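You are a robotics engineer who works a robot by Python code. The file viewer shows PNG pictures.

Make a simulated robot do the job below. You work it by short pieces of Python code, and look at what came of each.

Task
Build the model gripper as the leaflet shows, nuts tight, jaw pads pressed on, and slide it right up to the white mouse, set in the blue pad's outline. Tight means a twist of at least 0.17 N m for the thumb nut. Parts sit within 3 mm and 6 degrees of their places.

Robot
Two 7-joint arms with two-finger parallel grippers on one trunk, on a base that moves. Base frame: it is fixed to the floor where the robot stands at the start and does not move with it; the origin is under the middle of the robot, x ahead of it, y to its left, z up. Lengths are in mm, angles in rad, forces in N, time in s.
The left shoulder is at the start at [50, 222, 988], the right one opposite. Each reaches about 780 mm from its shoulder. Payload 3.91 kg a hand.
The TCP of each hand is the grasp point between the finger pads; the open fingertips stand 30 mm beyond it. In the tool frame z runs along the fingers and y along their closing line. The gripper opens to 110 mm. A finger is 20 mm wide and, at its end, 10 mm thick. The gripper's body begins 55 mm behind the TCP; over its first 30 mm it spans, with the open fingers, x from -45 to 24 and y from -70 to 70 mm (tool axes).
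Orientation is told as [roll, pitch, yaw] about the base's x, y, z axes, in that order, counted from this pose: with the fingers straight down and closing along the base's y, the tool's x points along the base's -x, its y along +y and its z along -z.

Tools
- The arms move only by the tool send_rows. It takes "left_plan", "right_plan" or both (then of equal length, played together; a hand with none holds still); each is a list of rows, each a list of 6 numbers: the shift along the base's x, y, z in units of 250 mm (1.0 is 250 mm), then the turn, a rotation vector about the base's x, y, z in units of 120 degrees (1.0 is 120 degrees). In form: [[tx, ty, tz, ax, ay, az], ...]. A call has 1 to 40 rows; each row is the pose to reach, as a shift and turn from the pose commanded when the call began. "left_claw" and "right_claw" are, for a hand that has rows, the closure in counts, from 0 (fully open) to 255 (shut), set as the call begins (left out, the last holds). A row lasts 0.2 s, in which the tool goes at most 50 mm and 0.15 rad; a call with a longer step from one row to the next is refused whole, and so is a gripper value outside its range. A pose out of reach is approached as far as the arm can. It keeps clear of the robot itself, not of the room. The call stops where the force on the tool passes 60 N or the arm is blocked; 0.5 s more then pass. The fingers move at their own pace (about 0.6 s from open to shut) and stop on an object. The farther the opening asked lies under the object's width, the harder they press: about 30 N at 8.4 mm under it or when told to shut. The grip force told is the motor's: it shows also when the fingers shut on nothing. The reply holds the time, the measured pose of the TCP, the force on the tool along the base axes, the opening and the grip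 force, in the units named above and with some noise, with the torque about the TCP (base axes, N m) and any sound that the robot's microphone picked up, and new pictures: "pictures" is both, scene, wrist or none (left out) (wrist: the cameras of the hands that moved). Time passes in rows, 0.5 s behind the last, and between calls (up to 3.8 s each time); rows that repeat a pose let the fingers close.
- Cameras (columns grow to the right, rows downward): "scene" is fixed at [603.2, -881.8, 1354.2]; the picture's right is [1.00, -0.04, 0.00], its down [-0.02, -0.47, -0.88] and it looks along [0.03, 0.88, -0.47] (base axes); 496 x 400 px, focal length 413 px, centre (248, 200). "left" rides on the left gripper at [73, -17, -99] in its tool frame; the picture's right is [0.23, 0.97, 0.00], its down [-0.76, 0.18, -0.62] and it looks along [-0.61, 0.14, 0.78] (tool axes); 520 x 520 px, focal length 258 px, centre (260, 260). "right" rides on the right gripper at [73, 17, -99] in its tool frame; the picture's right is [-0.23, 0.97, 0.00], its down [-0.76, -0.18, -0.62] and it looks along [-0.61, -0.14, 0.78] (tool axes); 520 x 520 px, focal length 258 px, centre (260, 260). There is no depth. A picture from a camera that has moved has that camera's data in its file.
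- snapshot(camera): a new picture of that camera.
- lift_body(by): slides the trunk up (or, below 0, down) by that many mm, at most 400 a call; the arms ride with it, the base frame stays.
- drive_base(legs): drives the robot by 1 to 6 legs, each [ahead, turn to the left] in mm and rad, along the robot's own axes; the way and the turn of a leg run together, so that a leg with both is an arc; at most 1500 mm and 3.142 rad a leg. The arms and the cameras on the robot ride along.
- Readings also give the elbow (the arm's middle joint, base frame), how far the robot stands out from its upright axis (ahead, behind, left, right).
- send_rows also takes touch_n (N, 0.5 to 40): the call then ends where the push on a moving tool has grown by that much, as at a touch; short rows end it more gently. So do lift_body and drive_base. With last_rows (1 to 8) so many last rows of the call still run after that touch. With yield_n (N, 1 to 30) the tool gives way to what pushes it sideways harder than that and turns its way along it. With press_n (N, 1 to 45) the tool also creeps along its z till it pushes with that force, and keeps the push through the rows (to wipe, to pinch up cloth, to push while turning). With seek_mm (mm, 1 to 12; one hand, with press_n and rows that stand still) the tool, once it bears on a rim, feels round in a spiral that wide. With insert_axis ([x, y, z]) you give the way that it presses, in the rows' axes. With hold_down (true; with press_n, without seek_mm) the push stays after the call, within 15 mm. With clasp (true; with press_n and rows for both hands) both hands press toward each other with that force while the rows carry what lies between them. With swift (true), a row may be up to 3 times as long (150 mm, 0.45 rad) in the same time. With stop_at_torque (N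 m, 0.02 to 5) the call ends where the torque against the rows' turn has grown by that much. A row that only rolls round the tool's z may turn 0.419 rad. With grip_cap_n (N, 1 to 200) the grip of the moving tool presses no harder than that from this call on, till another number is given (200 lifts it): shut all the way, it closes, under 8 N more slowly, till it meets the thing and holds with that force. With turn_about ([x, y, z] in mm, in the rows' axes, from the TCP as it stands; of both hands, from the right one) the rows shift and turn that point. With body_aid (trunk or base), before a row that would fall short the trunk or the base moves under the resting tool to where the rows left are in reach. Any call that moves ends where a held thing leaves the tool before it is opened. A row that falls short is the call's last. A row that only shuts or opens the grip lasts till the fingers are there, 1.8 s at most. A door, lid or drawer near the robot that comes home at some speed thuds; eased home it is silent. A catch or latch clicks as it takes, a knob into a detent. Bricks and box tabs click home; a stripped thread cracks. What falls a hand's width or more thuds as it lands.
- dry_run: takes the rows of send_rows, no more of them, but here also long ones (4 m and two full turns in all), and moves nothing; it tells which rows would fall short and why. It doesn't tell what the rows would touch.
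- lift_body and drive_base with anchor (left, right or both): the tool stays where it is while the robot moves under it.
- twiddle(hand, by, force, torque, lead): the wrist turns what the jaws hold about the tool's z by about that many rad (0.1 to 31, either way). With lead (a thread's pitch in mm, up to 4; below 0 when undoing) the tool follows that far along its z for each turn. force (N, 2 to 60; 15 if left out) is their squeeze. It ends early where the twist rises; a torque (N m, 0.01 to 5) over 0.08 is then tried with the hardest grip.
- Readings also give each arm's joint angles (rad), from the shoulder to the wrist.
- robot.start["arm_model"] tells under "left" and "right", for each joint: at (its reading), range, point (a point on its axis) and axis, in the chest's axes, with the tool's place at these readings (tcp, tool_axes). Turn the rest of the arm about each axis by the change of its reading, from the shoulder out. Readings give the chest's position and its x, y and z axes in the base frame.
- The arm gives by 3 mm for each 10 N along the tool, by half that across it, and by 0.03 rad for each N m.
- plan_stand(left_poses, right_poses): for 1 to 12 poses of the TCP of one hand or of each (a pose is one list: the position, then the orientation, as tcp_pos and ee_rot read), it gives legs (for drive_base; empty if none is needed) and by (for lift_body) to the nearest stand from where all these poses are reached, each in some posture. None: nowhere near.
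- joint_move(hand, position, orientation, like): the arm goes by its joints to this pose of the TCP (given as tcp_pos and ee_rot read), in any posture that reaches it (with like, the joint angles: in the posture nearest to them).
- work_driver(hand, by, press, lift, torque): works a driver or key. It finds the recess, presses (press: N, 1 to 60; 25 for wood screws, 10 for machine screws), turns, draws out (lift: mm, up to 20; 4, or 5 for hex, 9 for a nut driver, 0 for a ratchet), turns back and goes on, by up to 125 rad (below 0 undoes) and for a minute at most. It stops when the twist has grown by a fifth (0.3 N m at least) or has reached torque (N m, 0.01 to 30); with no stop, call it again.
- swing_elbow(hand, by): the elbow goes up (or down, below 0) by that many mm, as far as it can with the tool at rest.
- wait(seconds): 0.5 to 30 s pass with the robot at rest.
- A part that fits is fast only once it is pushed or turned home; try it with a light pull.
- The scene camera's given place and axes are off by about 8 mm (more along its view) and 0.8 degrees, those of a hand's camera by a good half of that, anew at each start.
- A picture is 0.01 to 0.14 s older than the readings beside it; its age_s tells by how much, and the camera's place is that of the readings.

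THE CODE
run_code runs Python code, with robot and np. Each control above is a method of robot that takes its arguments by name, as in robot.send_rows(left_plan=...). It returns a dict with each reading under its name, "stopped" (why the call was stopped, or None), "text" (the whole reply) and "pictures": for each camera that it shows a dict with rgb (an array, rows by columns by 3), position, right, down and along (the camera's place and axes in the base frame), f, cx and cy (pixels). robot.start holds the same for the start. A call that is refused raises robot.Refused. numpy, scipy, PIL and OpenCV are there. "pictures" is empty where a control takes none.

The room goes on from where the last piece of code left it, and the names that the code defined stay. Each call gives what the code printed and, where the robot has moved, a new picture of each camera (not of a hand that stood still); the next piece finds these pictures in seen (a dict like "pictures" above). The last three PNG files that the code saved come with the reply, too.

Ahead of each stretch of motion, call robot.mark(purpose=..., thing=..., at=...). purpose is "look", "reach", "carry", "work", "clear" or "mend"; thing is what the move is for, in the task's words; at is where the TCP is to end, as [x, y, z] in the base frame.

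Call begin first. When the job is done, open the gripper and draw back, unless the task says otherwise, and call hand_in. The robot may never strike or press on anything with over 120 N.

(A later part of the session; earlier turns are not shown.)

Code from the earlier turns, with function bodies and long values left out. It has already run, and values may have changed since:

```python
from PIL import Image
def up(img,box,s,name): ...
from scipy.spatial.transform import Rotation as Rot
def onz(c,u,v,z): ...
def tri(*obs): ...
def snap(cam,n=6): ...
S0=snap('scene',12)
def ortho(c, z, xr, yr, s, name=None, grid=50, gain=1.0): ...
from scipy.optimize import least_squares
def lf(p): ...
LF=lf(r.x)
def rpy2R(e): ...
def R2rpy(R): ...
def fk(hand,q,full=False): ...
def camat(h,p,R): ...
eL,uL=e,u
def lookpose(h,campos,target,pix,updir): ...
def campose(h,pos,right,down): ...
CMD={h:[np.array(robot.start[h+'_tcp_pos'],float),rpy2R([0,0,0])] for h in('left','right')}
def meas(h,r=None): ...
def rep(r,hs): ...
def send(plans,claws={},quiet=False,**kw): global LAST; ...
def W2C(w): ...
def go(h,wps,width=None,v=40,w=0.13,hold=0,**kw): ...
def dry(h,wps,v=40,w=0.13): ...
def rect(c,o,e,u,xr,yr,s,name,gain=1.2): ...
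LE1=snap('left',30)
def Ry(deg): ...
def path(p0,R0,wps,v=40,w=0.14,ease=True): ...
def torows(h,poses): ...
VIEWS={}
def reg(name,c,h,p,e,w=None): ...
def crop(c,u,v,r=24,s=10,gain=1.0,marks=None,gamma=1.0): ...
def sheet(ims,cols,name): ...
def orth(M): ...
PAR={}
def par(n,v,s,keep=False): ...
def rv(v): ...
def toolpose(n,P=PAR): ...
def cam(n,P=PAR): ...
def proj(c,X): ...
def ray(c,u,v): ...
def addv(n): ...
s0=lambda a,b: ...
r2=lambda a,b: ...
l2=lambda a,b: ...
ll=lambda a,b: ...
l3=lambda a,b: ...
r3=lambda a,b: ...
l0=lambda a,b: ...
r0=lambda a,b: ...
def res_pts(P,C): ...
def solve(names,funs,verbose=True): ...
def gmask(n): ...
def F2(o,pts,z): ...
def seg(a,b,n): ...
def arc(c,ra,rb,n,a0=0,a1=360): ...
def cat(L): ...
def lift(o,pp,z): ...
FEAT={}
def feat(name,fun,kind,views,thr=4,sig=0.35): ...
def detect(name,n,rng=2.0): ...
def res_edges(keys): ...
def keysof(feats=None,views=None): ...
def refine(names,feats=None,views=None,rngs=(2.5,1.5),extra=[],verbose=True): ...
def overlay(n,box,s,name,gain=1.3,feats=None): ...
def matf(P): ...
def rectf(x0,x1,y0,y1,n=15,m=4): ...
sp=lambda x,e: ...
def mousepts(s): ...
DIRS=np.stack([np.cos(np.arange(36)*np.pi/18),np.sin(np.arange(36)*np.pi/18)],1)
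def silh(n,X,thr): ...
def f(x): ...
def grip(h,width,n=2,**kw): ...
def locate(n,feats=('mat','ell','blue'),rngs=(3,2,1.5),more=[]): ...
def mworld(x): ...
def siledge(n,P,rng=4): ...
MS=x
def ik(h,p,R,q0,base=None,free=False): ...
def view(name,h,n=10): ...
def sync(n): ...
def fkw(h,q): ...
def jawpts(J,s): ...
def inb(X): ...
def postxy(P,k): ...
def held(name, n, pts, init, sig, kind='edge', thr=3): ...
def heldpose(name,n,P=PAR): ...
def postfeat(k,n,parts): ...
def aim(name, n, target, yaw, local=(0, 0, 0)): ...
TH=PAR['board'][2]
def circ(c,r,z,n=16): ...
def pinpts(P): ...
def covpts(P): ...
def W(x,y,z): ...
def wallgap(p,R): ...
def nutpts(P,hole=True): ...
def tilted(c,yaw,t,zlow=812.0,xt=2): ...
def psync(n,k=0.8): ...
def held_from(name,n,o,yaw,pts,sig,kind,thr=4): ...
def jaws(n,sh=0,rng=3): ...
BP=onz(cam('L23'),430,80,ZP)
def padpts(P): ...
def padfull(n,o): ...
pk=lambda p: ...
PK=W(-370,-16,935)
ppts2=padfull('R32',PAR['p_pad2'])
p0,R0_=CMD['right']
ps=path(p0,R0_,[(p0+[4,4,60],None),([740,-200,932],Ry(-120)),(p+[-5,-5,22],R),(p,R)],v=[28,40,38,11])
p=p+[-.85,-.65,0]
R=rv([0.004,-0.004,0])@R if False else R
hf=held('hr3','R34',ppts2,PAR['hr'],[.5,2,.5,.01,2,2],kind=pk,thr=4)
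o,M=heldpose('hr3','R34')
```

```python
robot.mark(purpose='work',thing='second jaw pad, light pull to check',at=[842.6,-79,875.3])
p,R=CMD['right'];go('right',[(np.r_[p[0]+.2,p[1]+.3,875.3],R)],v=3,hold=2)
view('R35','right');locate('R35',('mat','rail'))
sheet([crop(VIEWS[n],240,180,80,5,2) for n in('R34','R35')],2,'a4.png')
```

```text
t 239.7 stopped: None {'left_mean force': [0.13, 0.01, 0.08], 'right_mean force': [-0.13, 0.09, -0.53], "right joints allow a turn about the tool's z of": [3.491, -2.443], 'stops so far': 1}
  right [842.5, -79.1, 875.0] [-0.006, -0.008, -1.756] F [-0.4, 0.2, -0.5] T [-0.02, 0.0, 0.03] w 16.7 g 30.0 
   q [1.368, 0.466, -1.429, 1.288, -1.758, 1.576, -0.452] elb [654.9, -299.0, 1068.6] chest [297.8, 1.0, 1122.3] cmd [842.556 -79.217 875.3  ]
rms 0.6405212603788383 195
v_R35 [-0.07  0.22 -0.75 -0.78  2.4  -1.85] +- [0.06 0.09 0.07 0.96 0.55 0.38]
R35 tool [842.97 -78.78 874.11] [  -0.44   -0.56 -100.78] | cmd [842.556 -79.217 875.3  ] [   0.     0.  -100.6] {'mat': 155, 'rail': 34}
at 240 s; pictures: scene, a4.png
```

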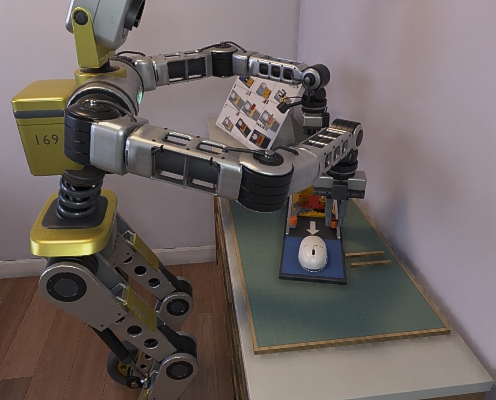

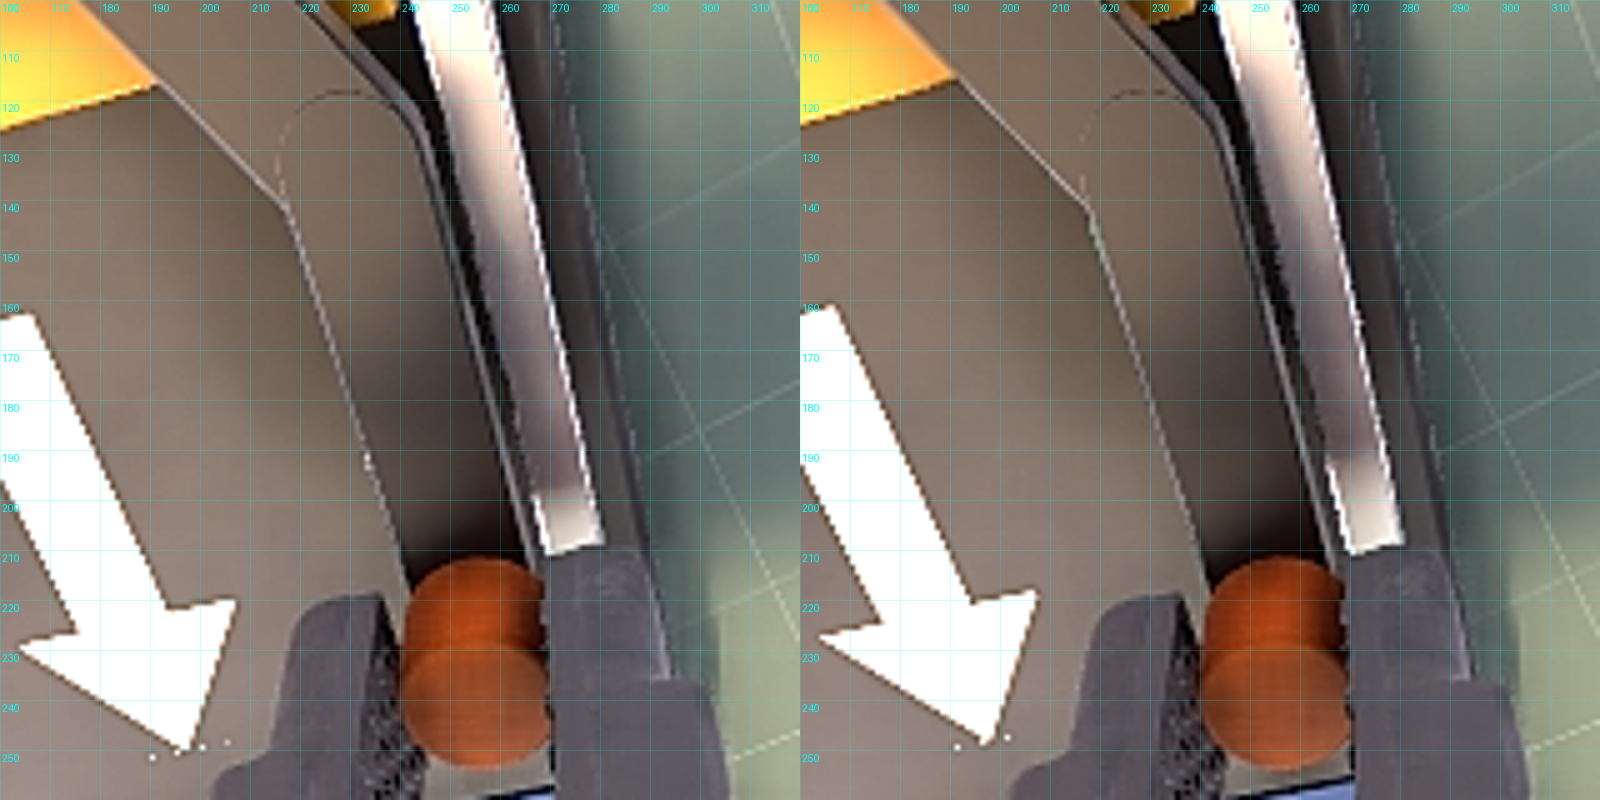

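```python
print('tab rear',[inb(onz(cam('L30'),u,v,864)).round(1) for u,v in((117,125),(115,180),(88,125),(93,178))])
p0,R0_=CMD['right'];p0=p0+[0,0,-1.3]
pr=[(p0,R0_)]*2+path(p0,R0_,[(p0+[0,0,50],None),([625,-335,1000],Ry(-80))],v=[22,42])
T=W(-296,-14,878)
pl=[tuple(CMD['left'])]*5+path(*CMD['left'],[(W(-303,-14,895),Ry(TH+90)),(T,None)],v=[16,9])
n=max(len(pl),len(pr));pl+=[pl[-1]]*(n-len(pl));pr+=[pr[-1]]*(n-len(pr))
print(robot.dry_run(left_plan=torows('left',pl+[(W(-165,-14,878),Ry(TH+90))]),right_plan=torows('right',pr+[pr[-1]]))['text'])
robot.mark(purpose='reach',thing="the slide's tab (the right hand clears the pad)",at=T.tolist())
send({'left':pl,'right':pr},{'left':255,'right':W2C(34)})
view('L31','left');locate('L31',('mat','rail'))
sheet([overlay('L31',(0,0,400,330),2.6,None,1.4,['n1b','black2','grey2']),crop(snap('scene'),314,235,55,8,1.4)],2,'a5.png')
```

```text
tab rear [array([-278.4,  -35.1]), array([-273.7,   -0.1]), array([-261.8,  -31.1]), array([-259.6,    1.9])]
every row is in reach
t 243.0 stopped: None {"left joints allow a turn about the tool's z of": [0.349, -5.585], "right joints allow a turn about the tool's z of": [4.014, -1.92], 'stops so far': 1}
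  left [817.7, 117.6, 880.1] [-0.008, -0.009, -0.181] F [0.4, -0.4, -0.3] T [0.03, 0.0, 0.0] w 0.0 g 23.7 
   q [1.539, 0.239, -1.714, 1.176, -1.541, 1.412, -2.506] elb [602.7, 314.5, 1111.6] chest [297.8, 1.0, 1122.4] cmd [817.094 116.938 878.   ]
  right [624.0, -334.9, 1000.3] [-0.001, -0.001, -1.395] F [-0.9, 0.4, 0.8] T [0.02, -0.01, -0.02] w 33.6 g 0.1 
   q [1.443, 1.658, -1.18, 2.265, -1.393, 1.765, -1.0] elb [404.3, -513.3, 1130.9] chest [297.8, 1.0, 1122.4] cmd [ 625. -335. 1000.]
rms 0.7314211092272538 145
v_L31 [ 0.41 -0.16 -1.13 -0.43  3.53  1.74] +- [0.07 0.11 0.1  1.05 1.01 0.49]
L31 tool [817.06 117.4  878.12] [ -0.42  -0.34 -10.27] | cmd [817.094 116.938 878.   ] [  0.    0.  -10.6] {'mat': 93, 'rail': 46}
at 243 s; pictures: scene, right, left
```

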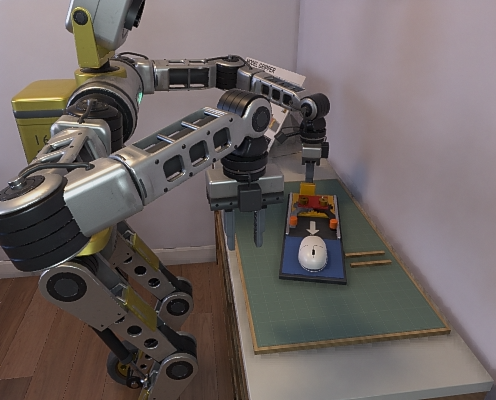

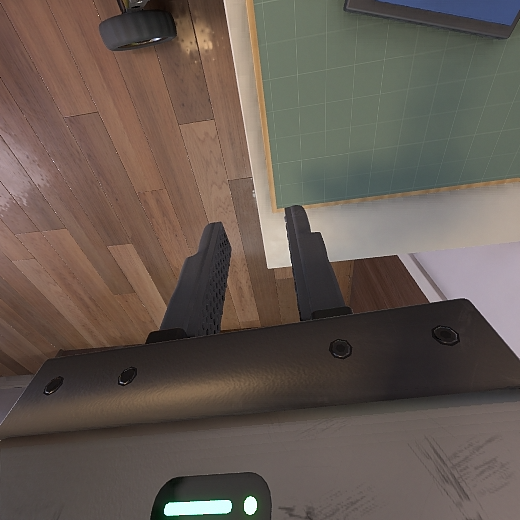

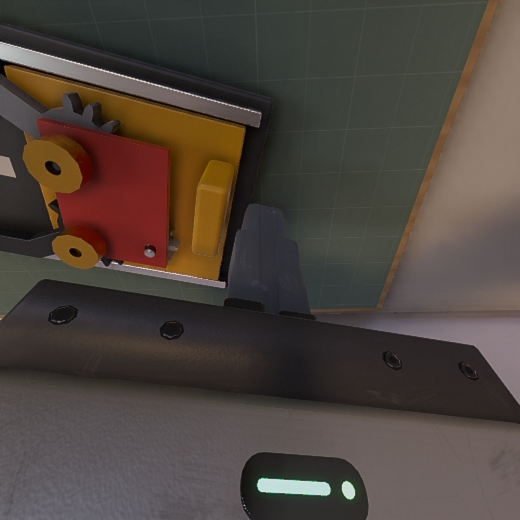

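```python
robot.mark(purpose='work',thing='slide the model gripper up to the white mouse',at=W(-178.5,-14,878).tolist())
go('left',[(W(-186,-14,878),None)],v=5,touch_n=15)
view('L32','left');locate('L32',('mat','rail','blue'))
def nuts(n,x):
    for k,y in(('n1b',24),('n2b',-24)):
        par(k,[*W(x,y,0)[:2],PAR[k][2],858.5],np.array([4,4,8,.1]));FEAT[k]['views']=[n]
    refine(['n1b','n2b'],['n1b','n2b'],rngs=(6,3,1.2),verbose=False);print('nuts',inb(PAR['n1b']),inb(PAR['n2b']),PAR['n1b'][2],PAR['n2b'][2])
nuts('L32',-97);print(inb(toolpose('L32')[0]))
overlay('L32',(0,0,400,330),3.5,'a6.png',1.4,['n1b','n2b','ell'])
```

```text
t 248.2 stopped: None {"left joints allow a turn about the tool's z of": [0.524, -5.411], 'stops so far': 1}
  left [798.0, 10.0, 878.6] [-0.006, -0.011, -0.179] F [2.8, 1.3, 0.2] T [0.03, -0.04, -0.01] w 0.0 g 23.8 
   q [1.529, -0.024, -1.705, 1.07, -1.548, 1.424, -2.347] elb [617.9, 235.6, 1106.3] chest [297.9, 1.1, 1122.4] cmd [796.853   8.816 878.   ]
rms 0.610316912823314 206
v_L32 [ 0.18 -0.2   0.78  1.7   4.35  0.4 ] +- [0.05 0.09 0.09 0.68 0.77 0.35]
L32 tool [797.49   9.67 878.57] [ -0.21  -0.33 -10.26] | cmd [796.853   8.816 878.   ] [  0.    0.  -10.6] {'mat': 132, 'rail': 68}
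nuts [-99.904  24.603] [-99.714 -23.968] 13.527732720052901 11.585705693907386
[-186.96   -13.533]
at 248 s; pictures: scene, left, a6.png
```

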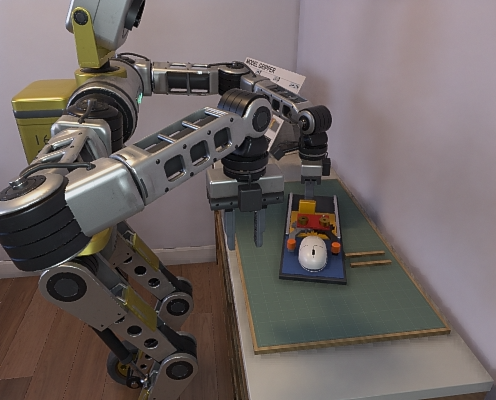

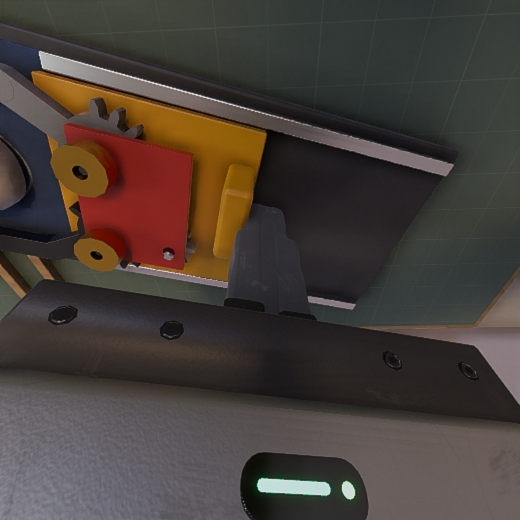

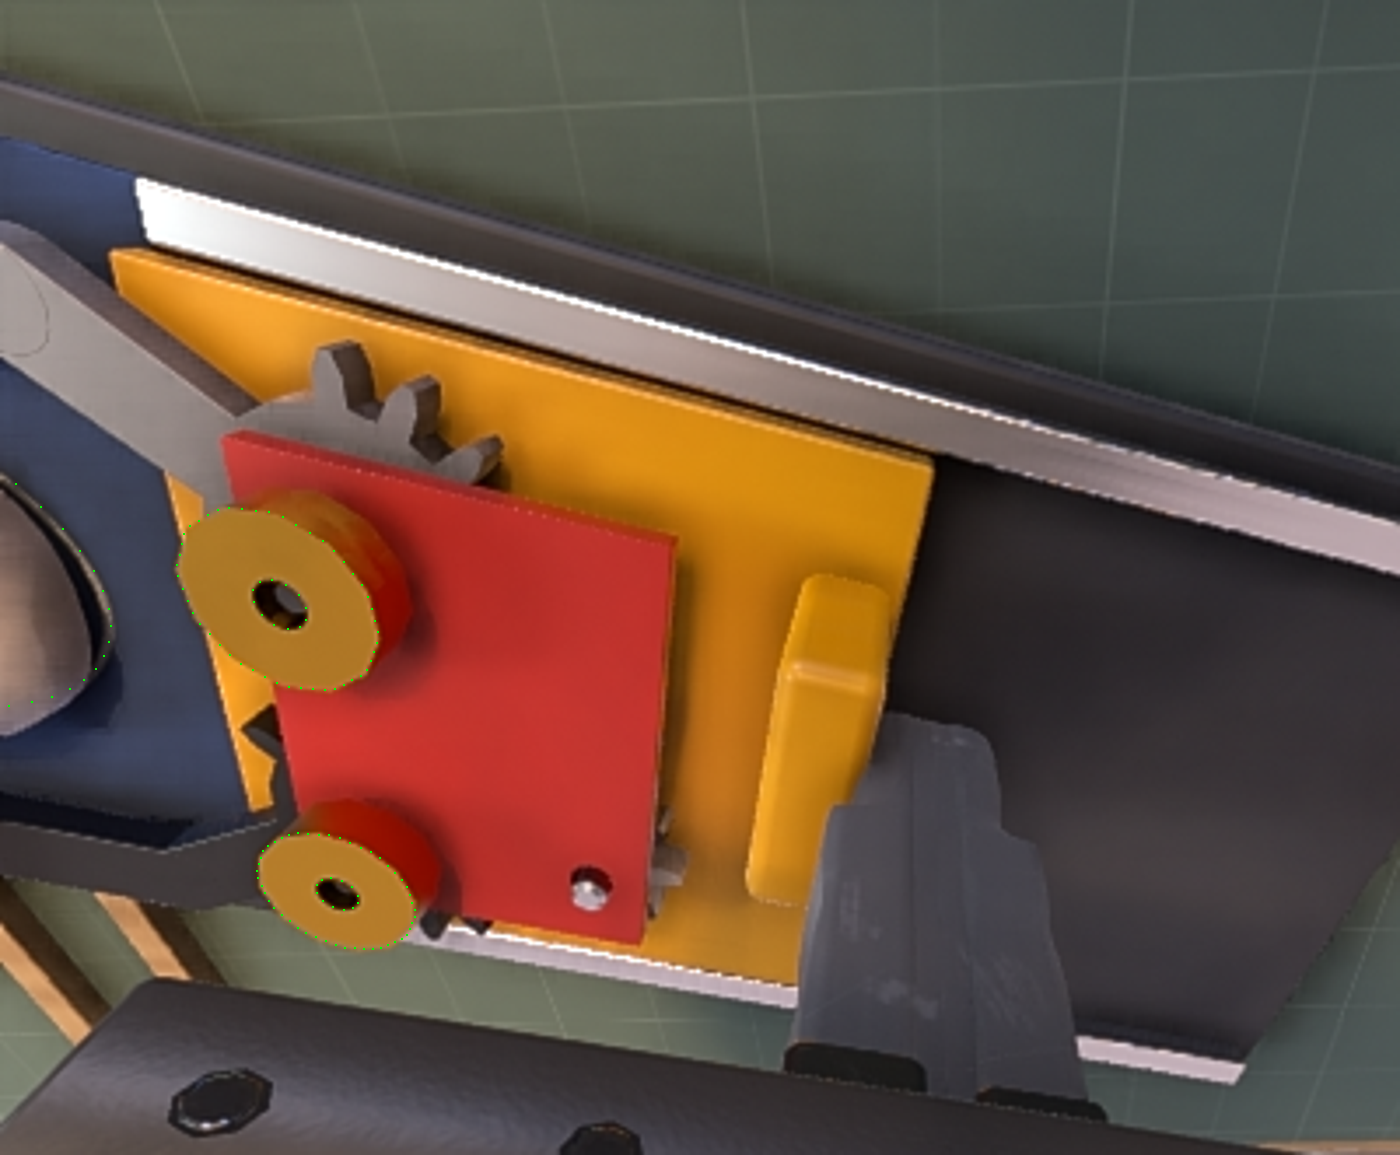

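```python
go('left',[(W(-186+12,-14,878),None)],v=1.5,touch_n=9)
view('L33','left');locate('L33',('mat','rail','blue'))
nuts('L33',-90);print(inb(toolpose('L33')[0]))
overlay('L33',(0,0,400,330),3.5,'a7.png',1.4,['n1b','n2b','ell'])
```

```text
t 250.2 stopped: None {"left joints allow a turn about the tool's z of": [0.524, -5.411], 'stops so far': 1}
  left [795.7, -0.7, 878.3] [-0.002, -0.009, -0.178] F [-0.7, 2.8, 0.7] T [0.08, 0.0, -0.01] w 0.0 g 23.1 
   q [1.527, -0.054, -1.705, 1.047, -1.548, 1.428, -2.34] elb [619.5, 226.3, 1108.0] chest [297.6, 1.3, 1122.4] cmd [794.645  -2.979 878.   ]
rms 0.6402175051457184 211
v_L33 [-0.31 -0.33  0.47  0.55  4.24 -0.71] +- [0.05 0.09 0.09 0.65 0.76 0.33]
L33 tool [795.22  -0.67 878.44] [ -0.14  -0.29 -10.32] | cmd [794.645  -2.979 878.   ] [  0.    0.  -10.6] {'mat': 128, 'rail': 71, 'blue': 6}
nuts [-89.501  24.512] [-89.316 -24.016] 10.991519281868275 11.444698479633226
[-176.375  -13.856]
at 250 s; pictures: scene, left, a7.png
```

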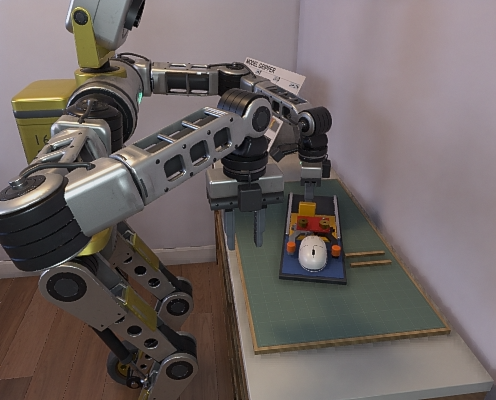

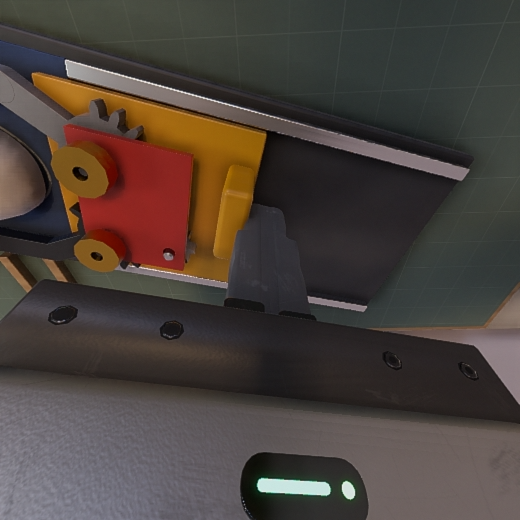

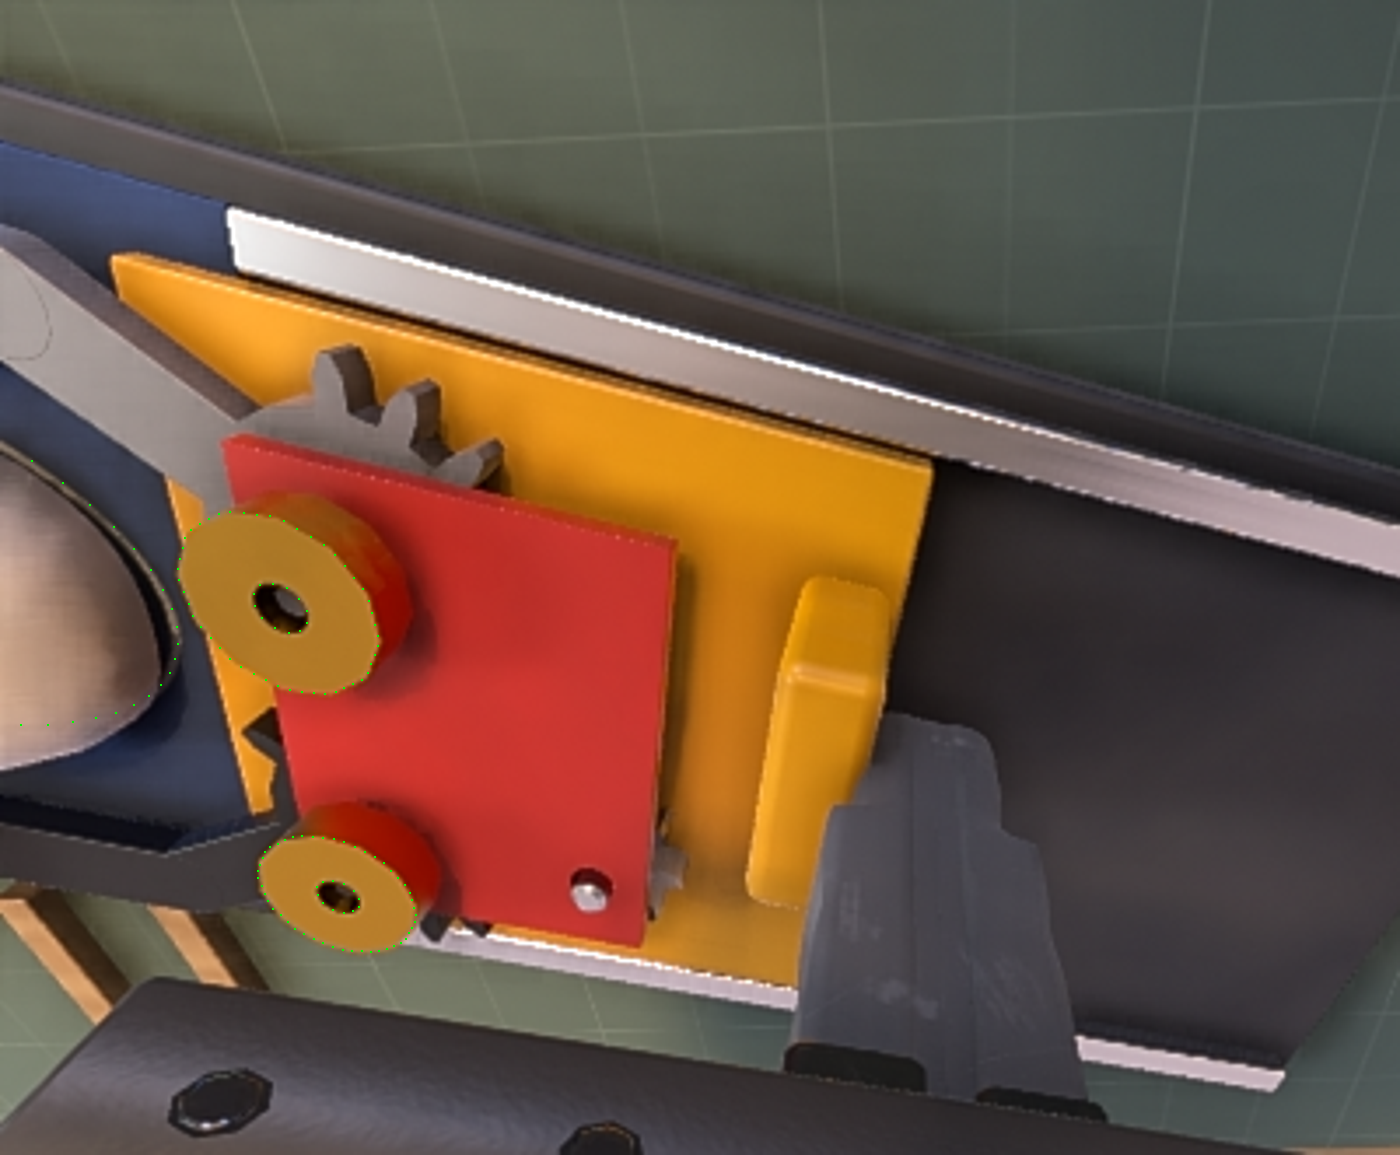

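```python
go('left',[(W(-186+13.8,-14,878),None)],hold=2)
view('L34','left');locate('L34',('mat','rail','blue'))
nuts('L34',-89.4);print(inb(toolpose('L34')[0]))
```

```text
t 250.9 stopped: None {'left_mean force': [-1.1, 5.55, 0.7], 'right_mean force': [0.09, 0.13, 0.0], "left joints allow a turn about the tool's z of": [0.524, -5.411], 'stops so far': 1}
  left [795.7, -0.9, 878.3] [0.0, -0.007, -0.178] F [-1.4, 4.9, 0.9] T [0.11, -0.02, -0.04] w 0.0 g 23.0 
   q [1.527, -0.059, -1.705, 1.042, -1.548, 1.431, -2.339] elb [621.7, 225.1, 1105.3] chest [297.6, 1.5, 1122.4] cmd [794.314  -4.748 878.   ]
rms 0.5842108366754825 213
v_L34 [ 0.05 -0.28 -0.   -0.04  2.89 -0.09] +- [0.05 0.09 0.09 0.64 0.75 0.33]
L34 tool [795.22  -0.94 878.59] [  0.02  -0.21 -10.27] | cmd [794.314  -4.748 878.   ] [  0.    0.  -10.6] {'mat': 130, 'rail': 71, 'blue': 6}
nuts [-89.359  24.662] [-89.191 -23.942] 7.700912811383875 11.664284747707939
[-176.11   -13.813]
at 251 s; pictures: scene
```

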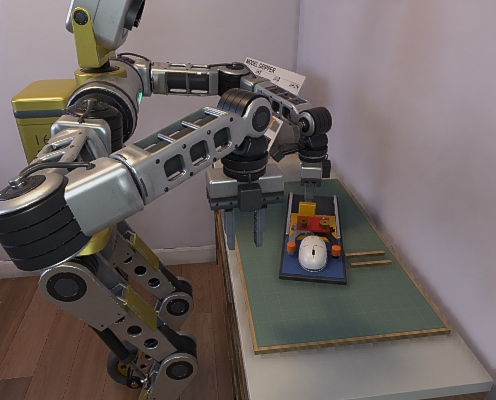

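```python
robot.mark(purpose='clear',thing='the finished model gripper',at=[745,20,1030])
dry('left',[(W(-186,-14,882),None),(W(-188,-16,912),None),([745,20,1030],None)])
go('left',[(W(-186,-14,882),None),(W(-188,-16,912),None)],v=[14,25])
go('left',[([745,20,1030],None)],v=35,width=110)
view('L35','left',20);locate('L35',('mat','rail','blue'))
nuts('L35',-89.4);jaws('L35',110.2)
par('cov2',[*W(-89.4,24,0)[:2],TH,844.2],np.array([2,2,2,.3]));FEAT['cov2']['views']=['L35','L34'];refine(['cov2'],['cov2']);print(inb(PAR['cov2']))
for k,y in(('pa',47),('pb',-47)):
    par(k,W(0.5,y,853.4),np.array([4,4,.1]));feat(k,(lambda k:lambda P:lift((0,0,0),arc(P[k],8.8,8.8,24),P[k][2]))(k),lambda p:-p[...,0],['L35'],thr=4,sig=.5);refine([k],[k],rngs=(3,1.5),verbose=False);print(k,inb(PAR[k]))
S9=snap('scene',10);S9['hand']='scene';S9['given']=S0['given'];VIEWS['S9']=S9
def mw(y): return mousepts(MS[3:])@Rot.from_euler('z',y[2],degrees=True).as_matrix().T+[y[0],y[1],823.9]
y=np.array([776.3,-176.3,TH])
for it in range(2):
    SIL={n:siledge(n,mw(y),1.2) for n in('L35','S9')};y=least_squares(lambda y:np.concatenate([(proj(cam(n),mw(y))@DIRS.T).max(0)-s for n,s in SIL.items()]),y,loss='cauchy',f_scale=.3).x
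print('mouse',inb(y),y[2]-TH)
f_=np.array([np.cos(np.radians(TH)),np.sin(np.radians(TH)),0])
a=rect(cam('L35'),W(0,0,838),-f_,np.cross([0,0,1],-f_),(-95,300),(-90,90),3.85,None,1.5);b=rect(LE1,LF[0],eL,uL,(276,403),(25,85),12,None,1.4)
sheet([Image.fromarray(a),Image.fromarray(b)],1,'fin.png');up(S9['rgb'],(215,165,460,365),5,'fin2.png')
```

```text
every row is in reach
t 252.2 stopped: None {"left joints allow a turn about the tool's z of": [0.524, -5.411], 'stops so far': 1}
  left [796.5, 12.4, 913.2] [-0.005, -0.01, -0.182] F [-0.2, -0.6, 0.4] T [-0.02, -0.01, 0.01] w 0.0 g 23.2 
   q [1.587, -0.003, -1.669, 1.103, -1.515, 1.48, -2.339] elb [616.7, 241.7, 1123.5] chest [297.8, 1.0, 1122.4] cmd [795.255  11.15  912.   ]
t 253.7 stopped: None {"left joints allow a turn about the tool's z of": [0.698, -5.76], 'stops so far': 1}
  left [746.3, 21.3, 1029.3] [-0.006, -0.004, -0.181] F [0.5, -0.5, -0.3] T [0.0, 0.03, 0.0] w 109.9 g 0.0 
   q [1.805, 0.113, -1.559, 1.361, -1.351, 1.649, -2.183] elb [607.6, 273.5, 1193.1] chest [297.7, -0.4, 1120.7] cmd [ 745.   20. 1030.]
rms 0.5147412213219124 543
v_L35 [-0.02 -0.69 -0.02  0.93  0.29 -0.53] +- [0.17 0.16 0.1  0.55 0.75 0.26]
L35 tool [ 745.07   21.47 1029.56] [ -0.26  -0.26 -10.35] | cmd [ 745.   20. 1030.] [  0.    0.  -10.6] {'mat': 405, 'rail': 95, 'blue': 37}
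nuts [-89.806  24.108] [-89.565 -24.36 ] 3.0567812422948513 12.217963877975693
rms 0.691960945524786 93
black2 [ 816.43  -92.59 -100.38  838.19] +- [0.26 0.35 1.06 0.2 ]
grey2 [ 769.08  -84.64 -100.93  838.21] +- [0.15 0.17 0.17 0.2 ]
rms 0.7372431667176763 104
cov2 [ 815.16  -92.81 -101.03  845.06] +- [0.15 0.1  0.12 0.17]
[-89.474  22.694]
pa [ 0.525 46.808]
pb [  0.872 -47.414]
mouse [-1.058 -0.456] -0.8554931187983925
at 254 s; pictures: scene, left, fin.png, fin2.png
```

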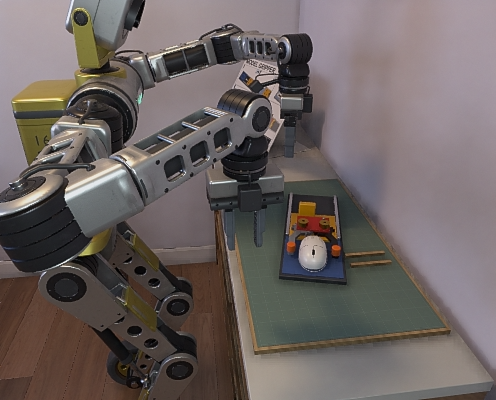

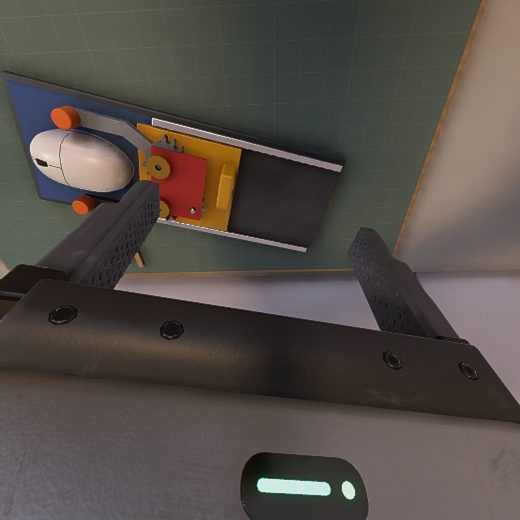

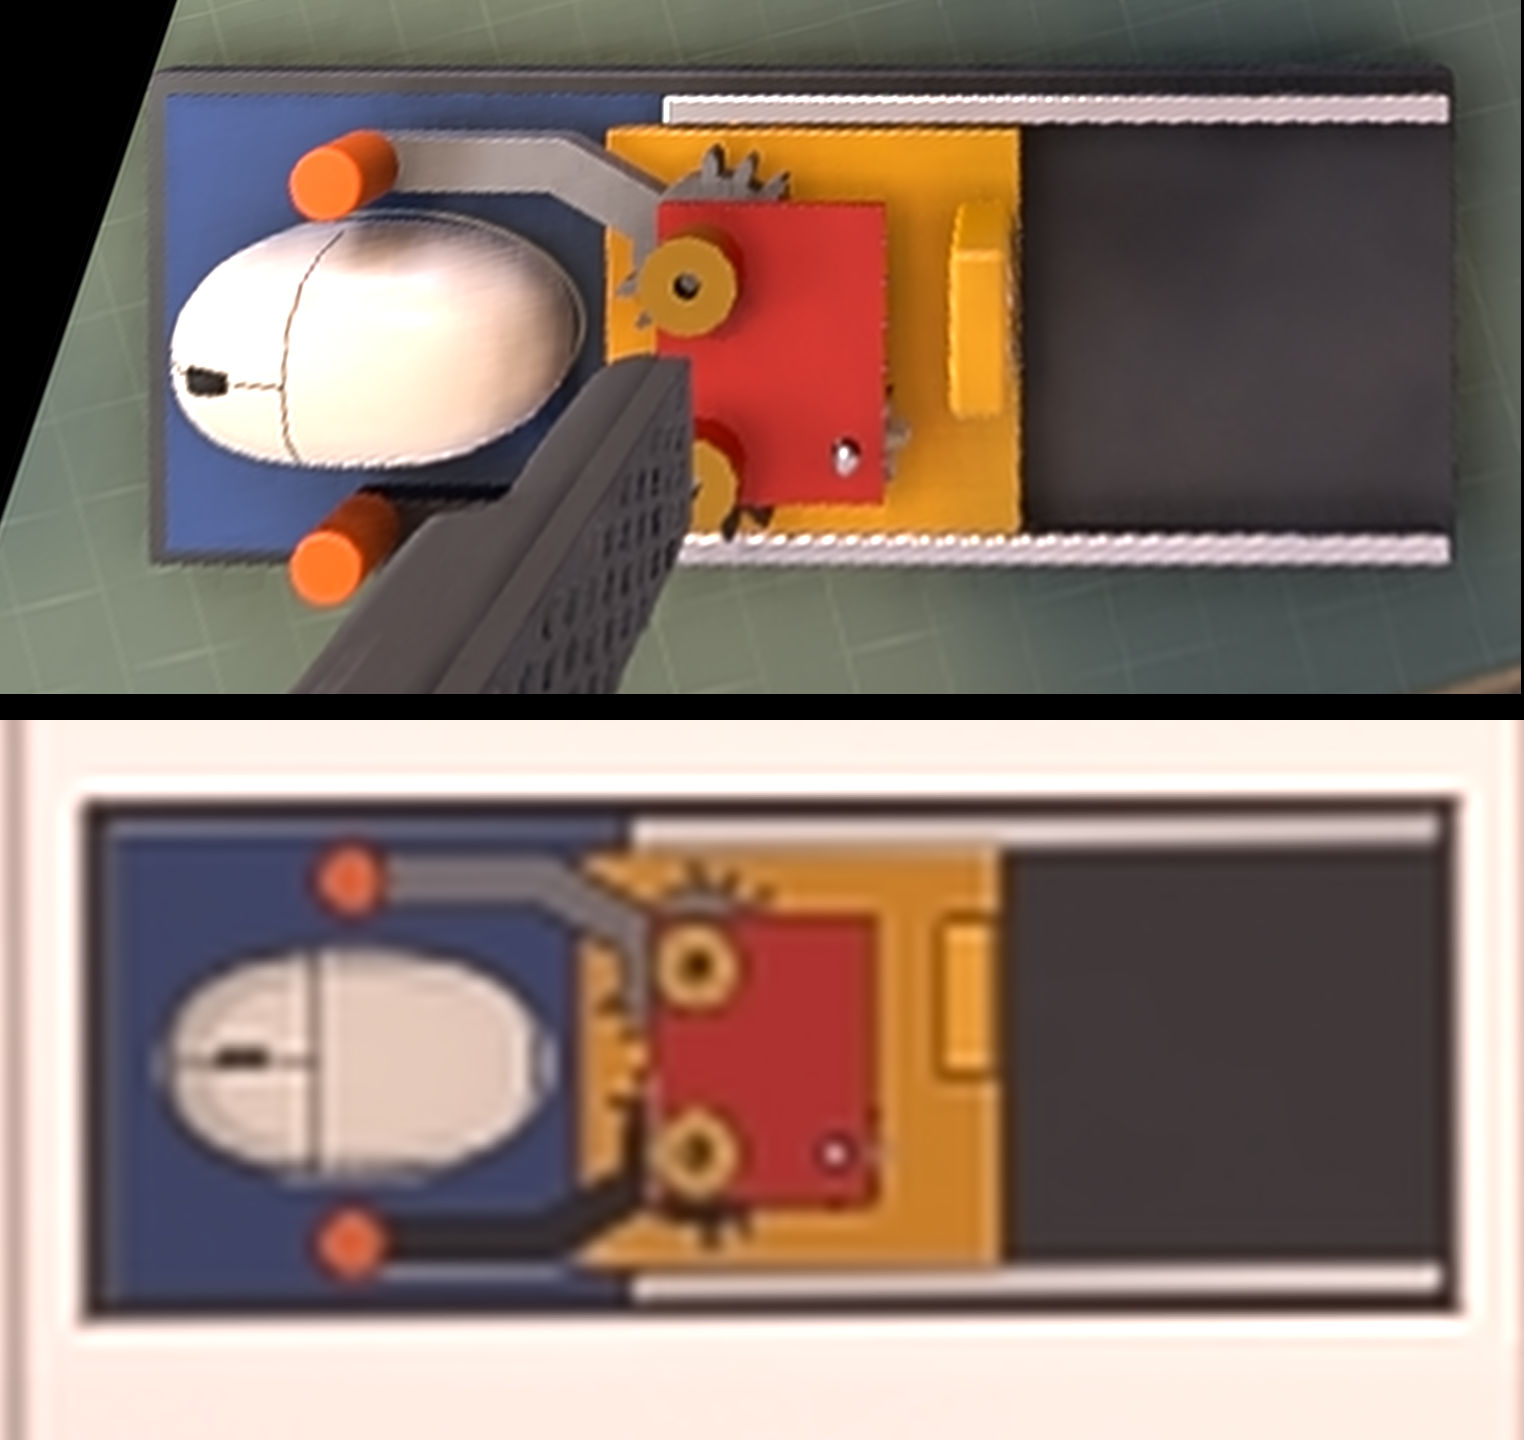

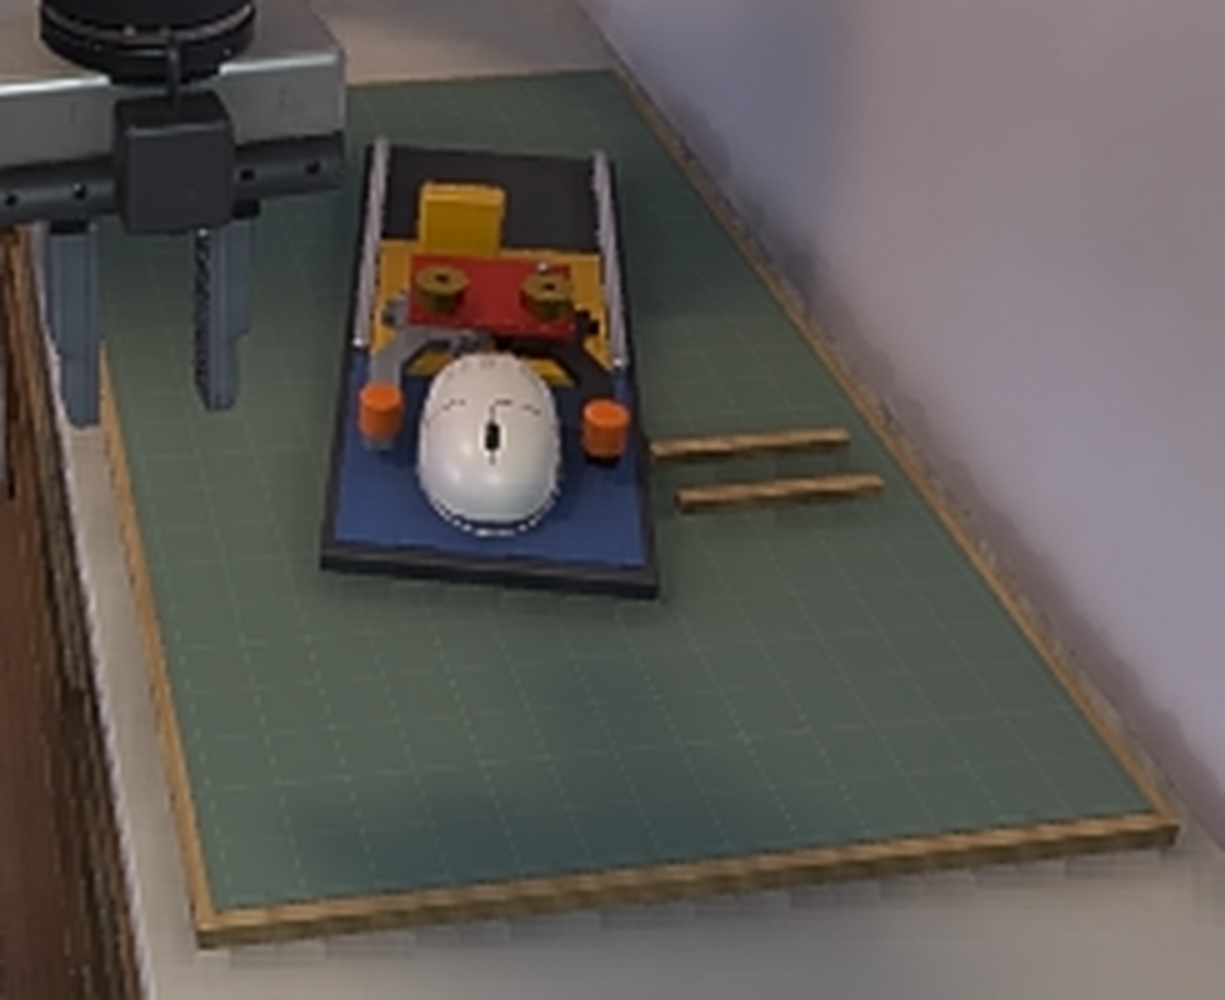

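```python
robot.mark(purpose='clear',thing='the finished model gripper',at=CMD['right'][0].tolist())
grip('right',110,1);
```

```text
t 254.4 stopped: None {'left_mean force': [0.4, -0.21, -0.17], 'right_mean force': [0.0, -0.1, 0.09], "right joints allow a turn about the tool's z of": [4.014, -1.92], 'stops so far': 1}
  right [624.1, -335.1, 1000.6] [-0.003, -0.002, -1.397] F [-0.8, -0.9, -0.5] T [0.0, -0.02, -0.01] w 109.8 g 0.2 
   q [1.445, 1.655, -1.178, 2.262, -1.389, 1.772, -0.997] elb [405.9, -510.7, 1128.8] chest [297.6, -0.5, 1120.8] cmd [ 625. -335. 1000.]
at 254 s; pictures: scene, right
```

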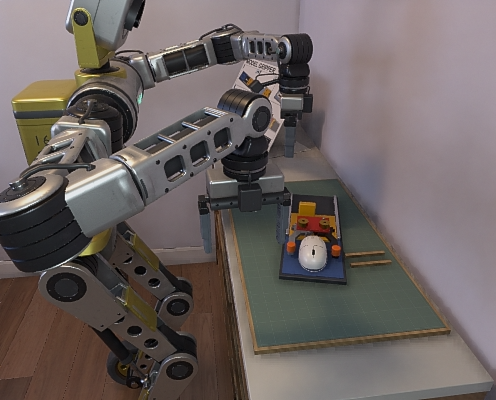

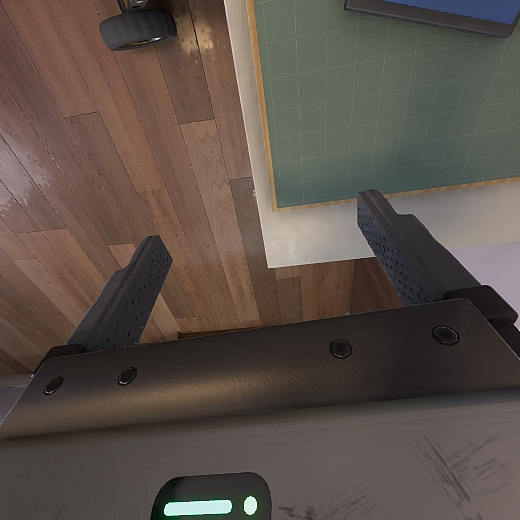

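Request:
hand_in()

```text
Handed in.
```

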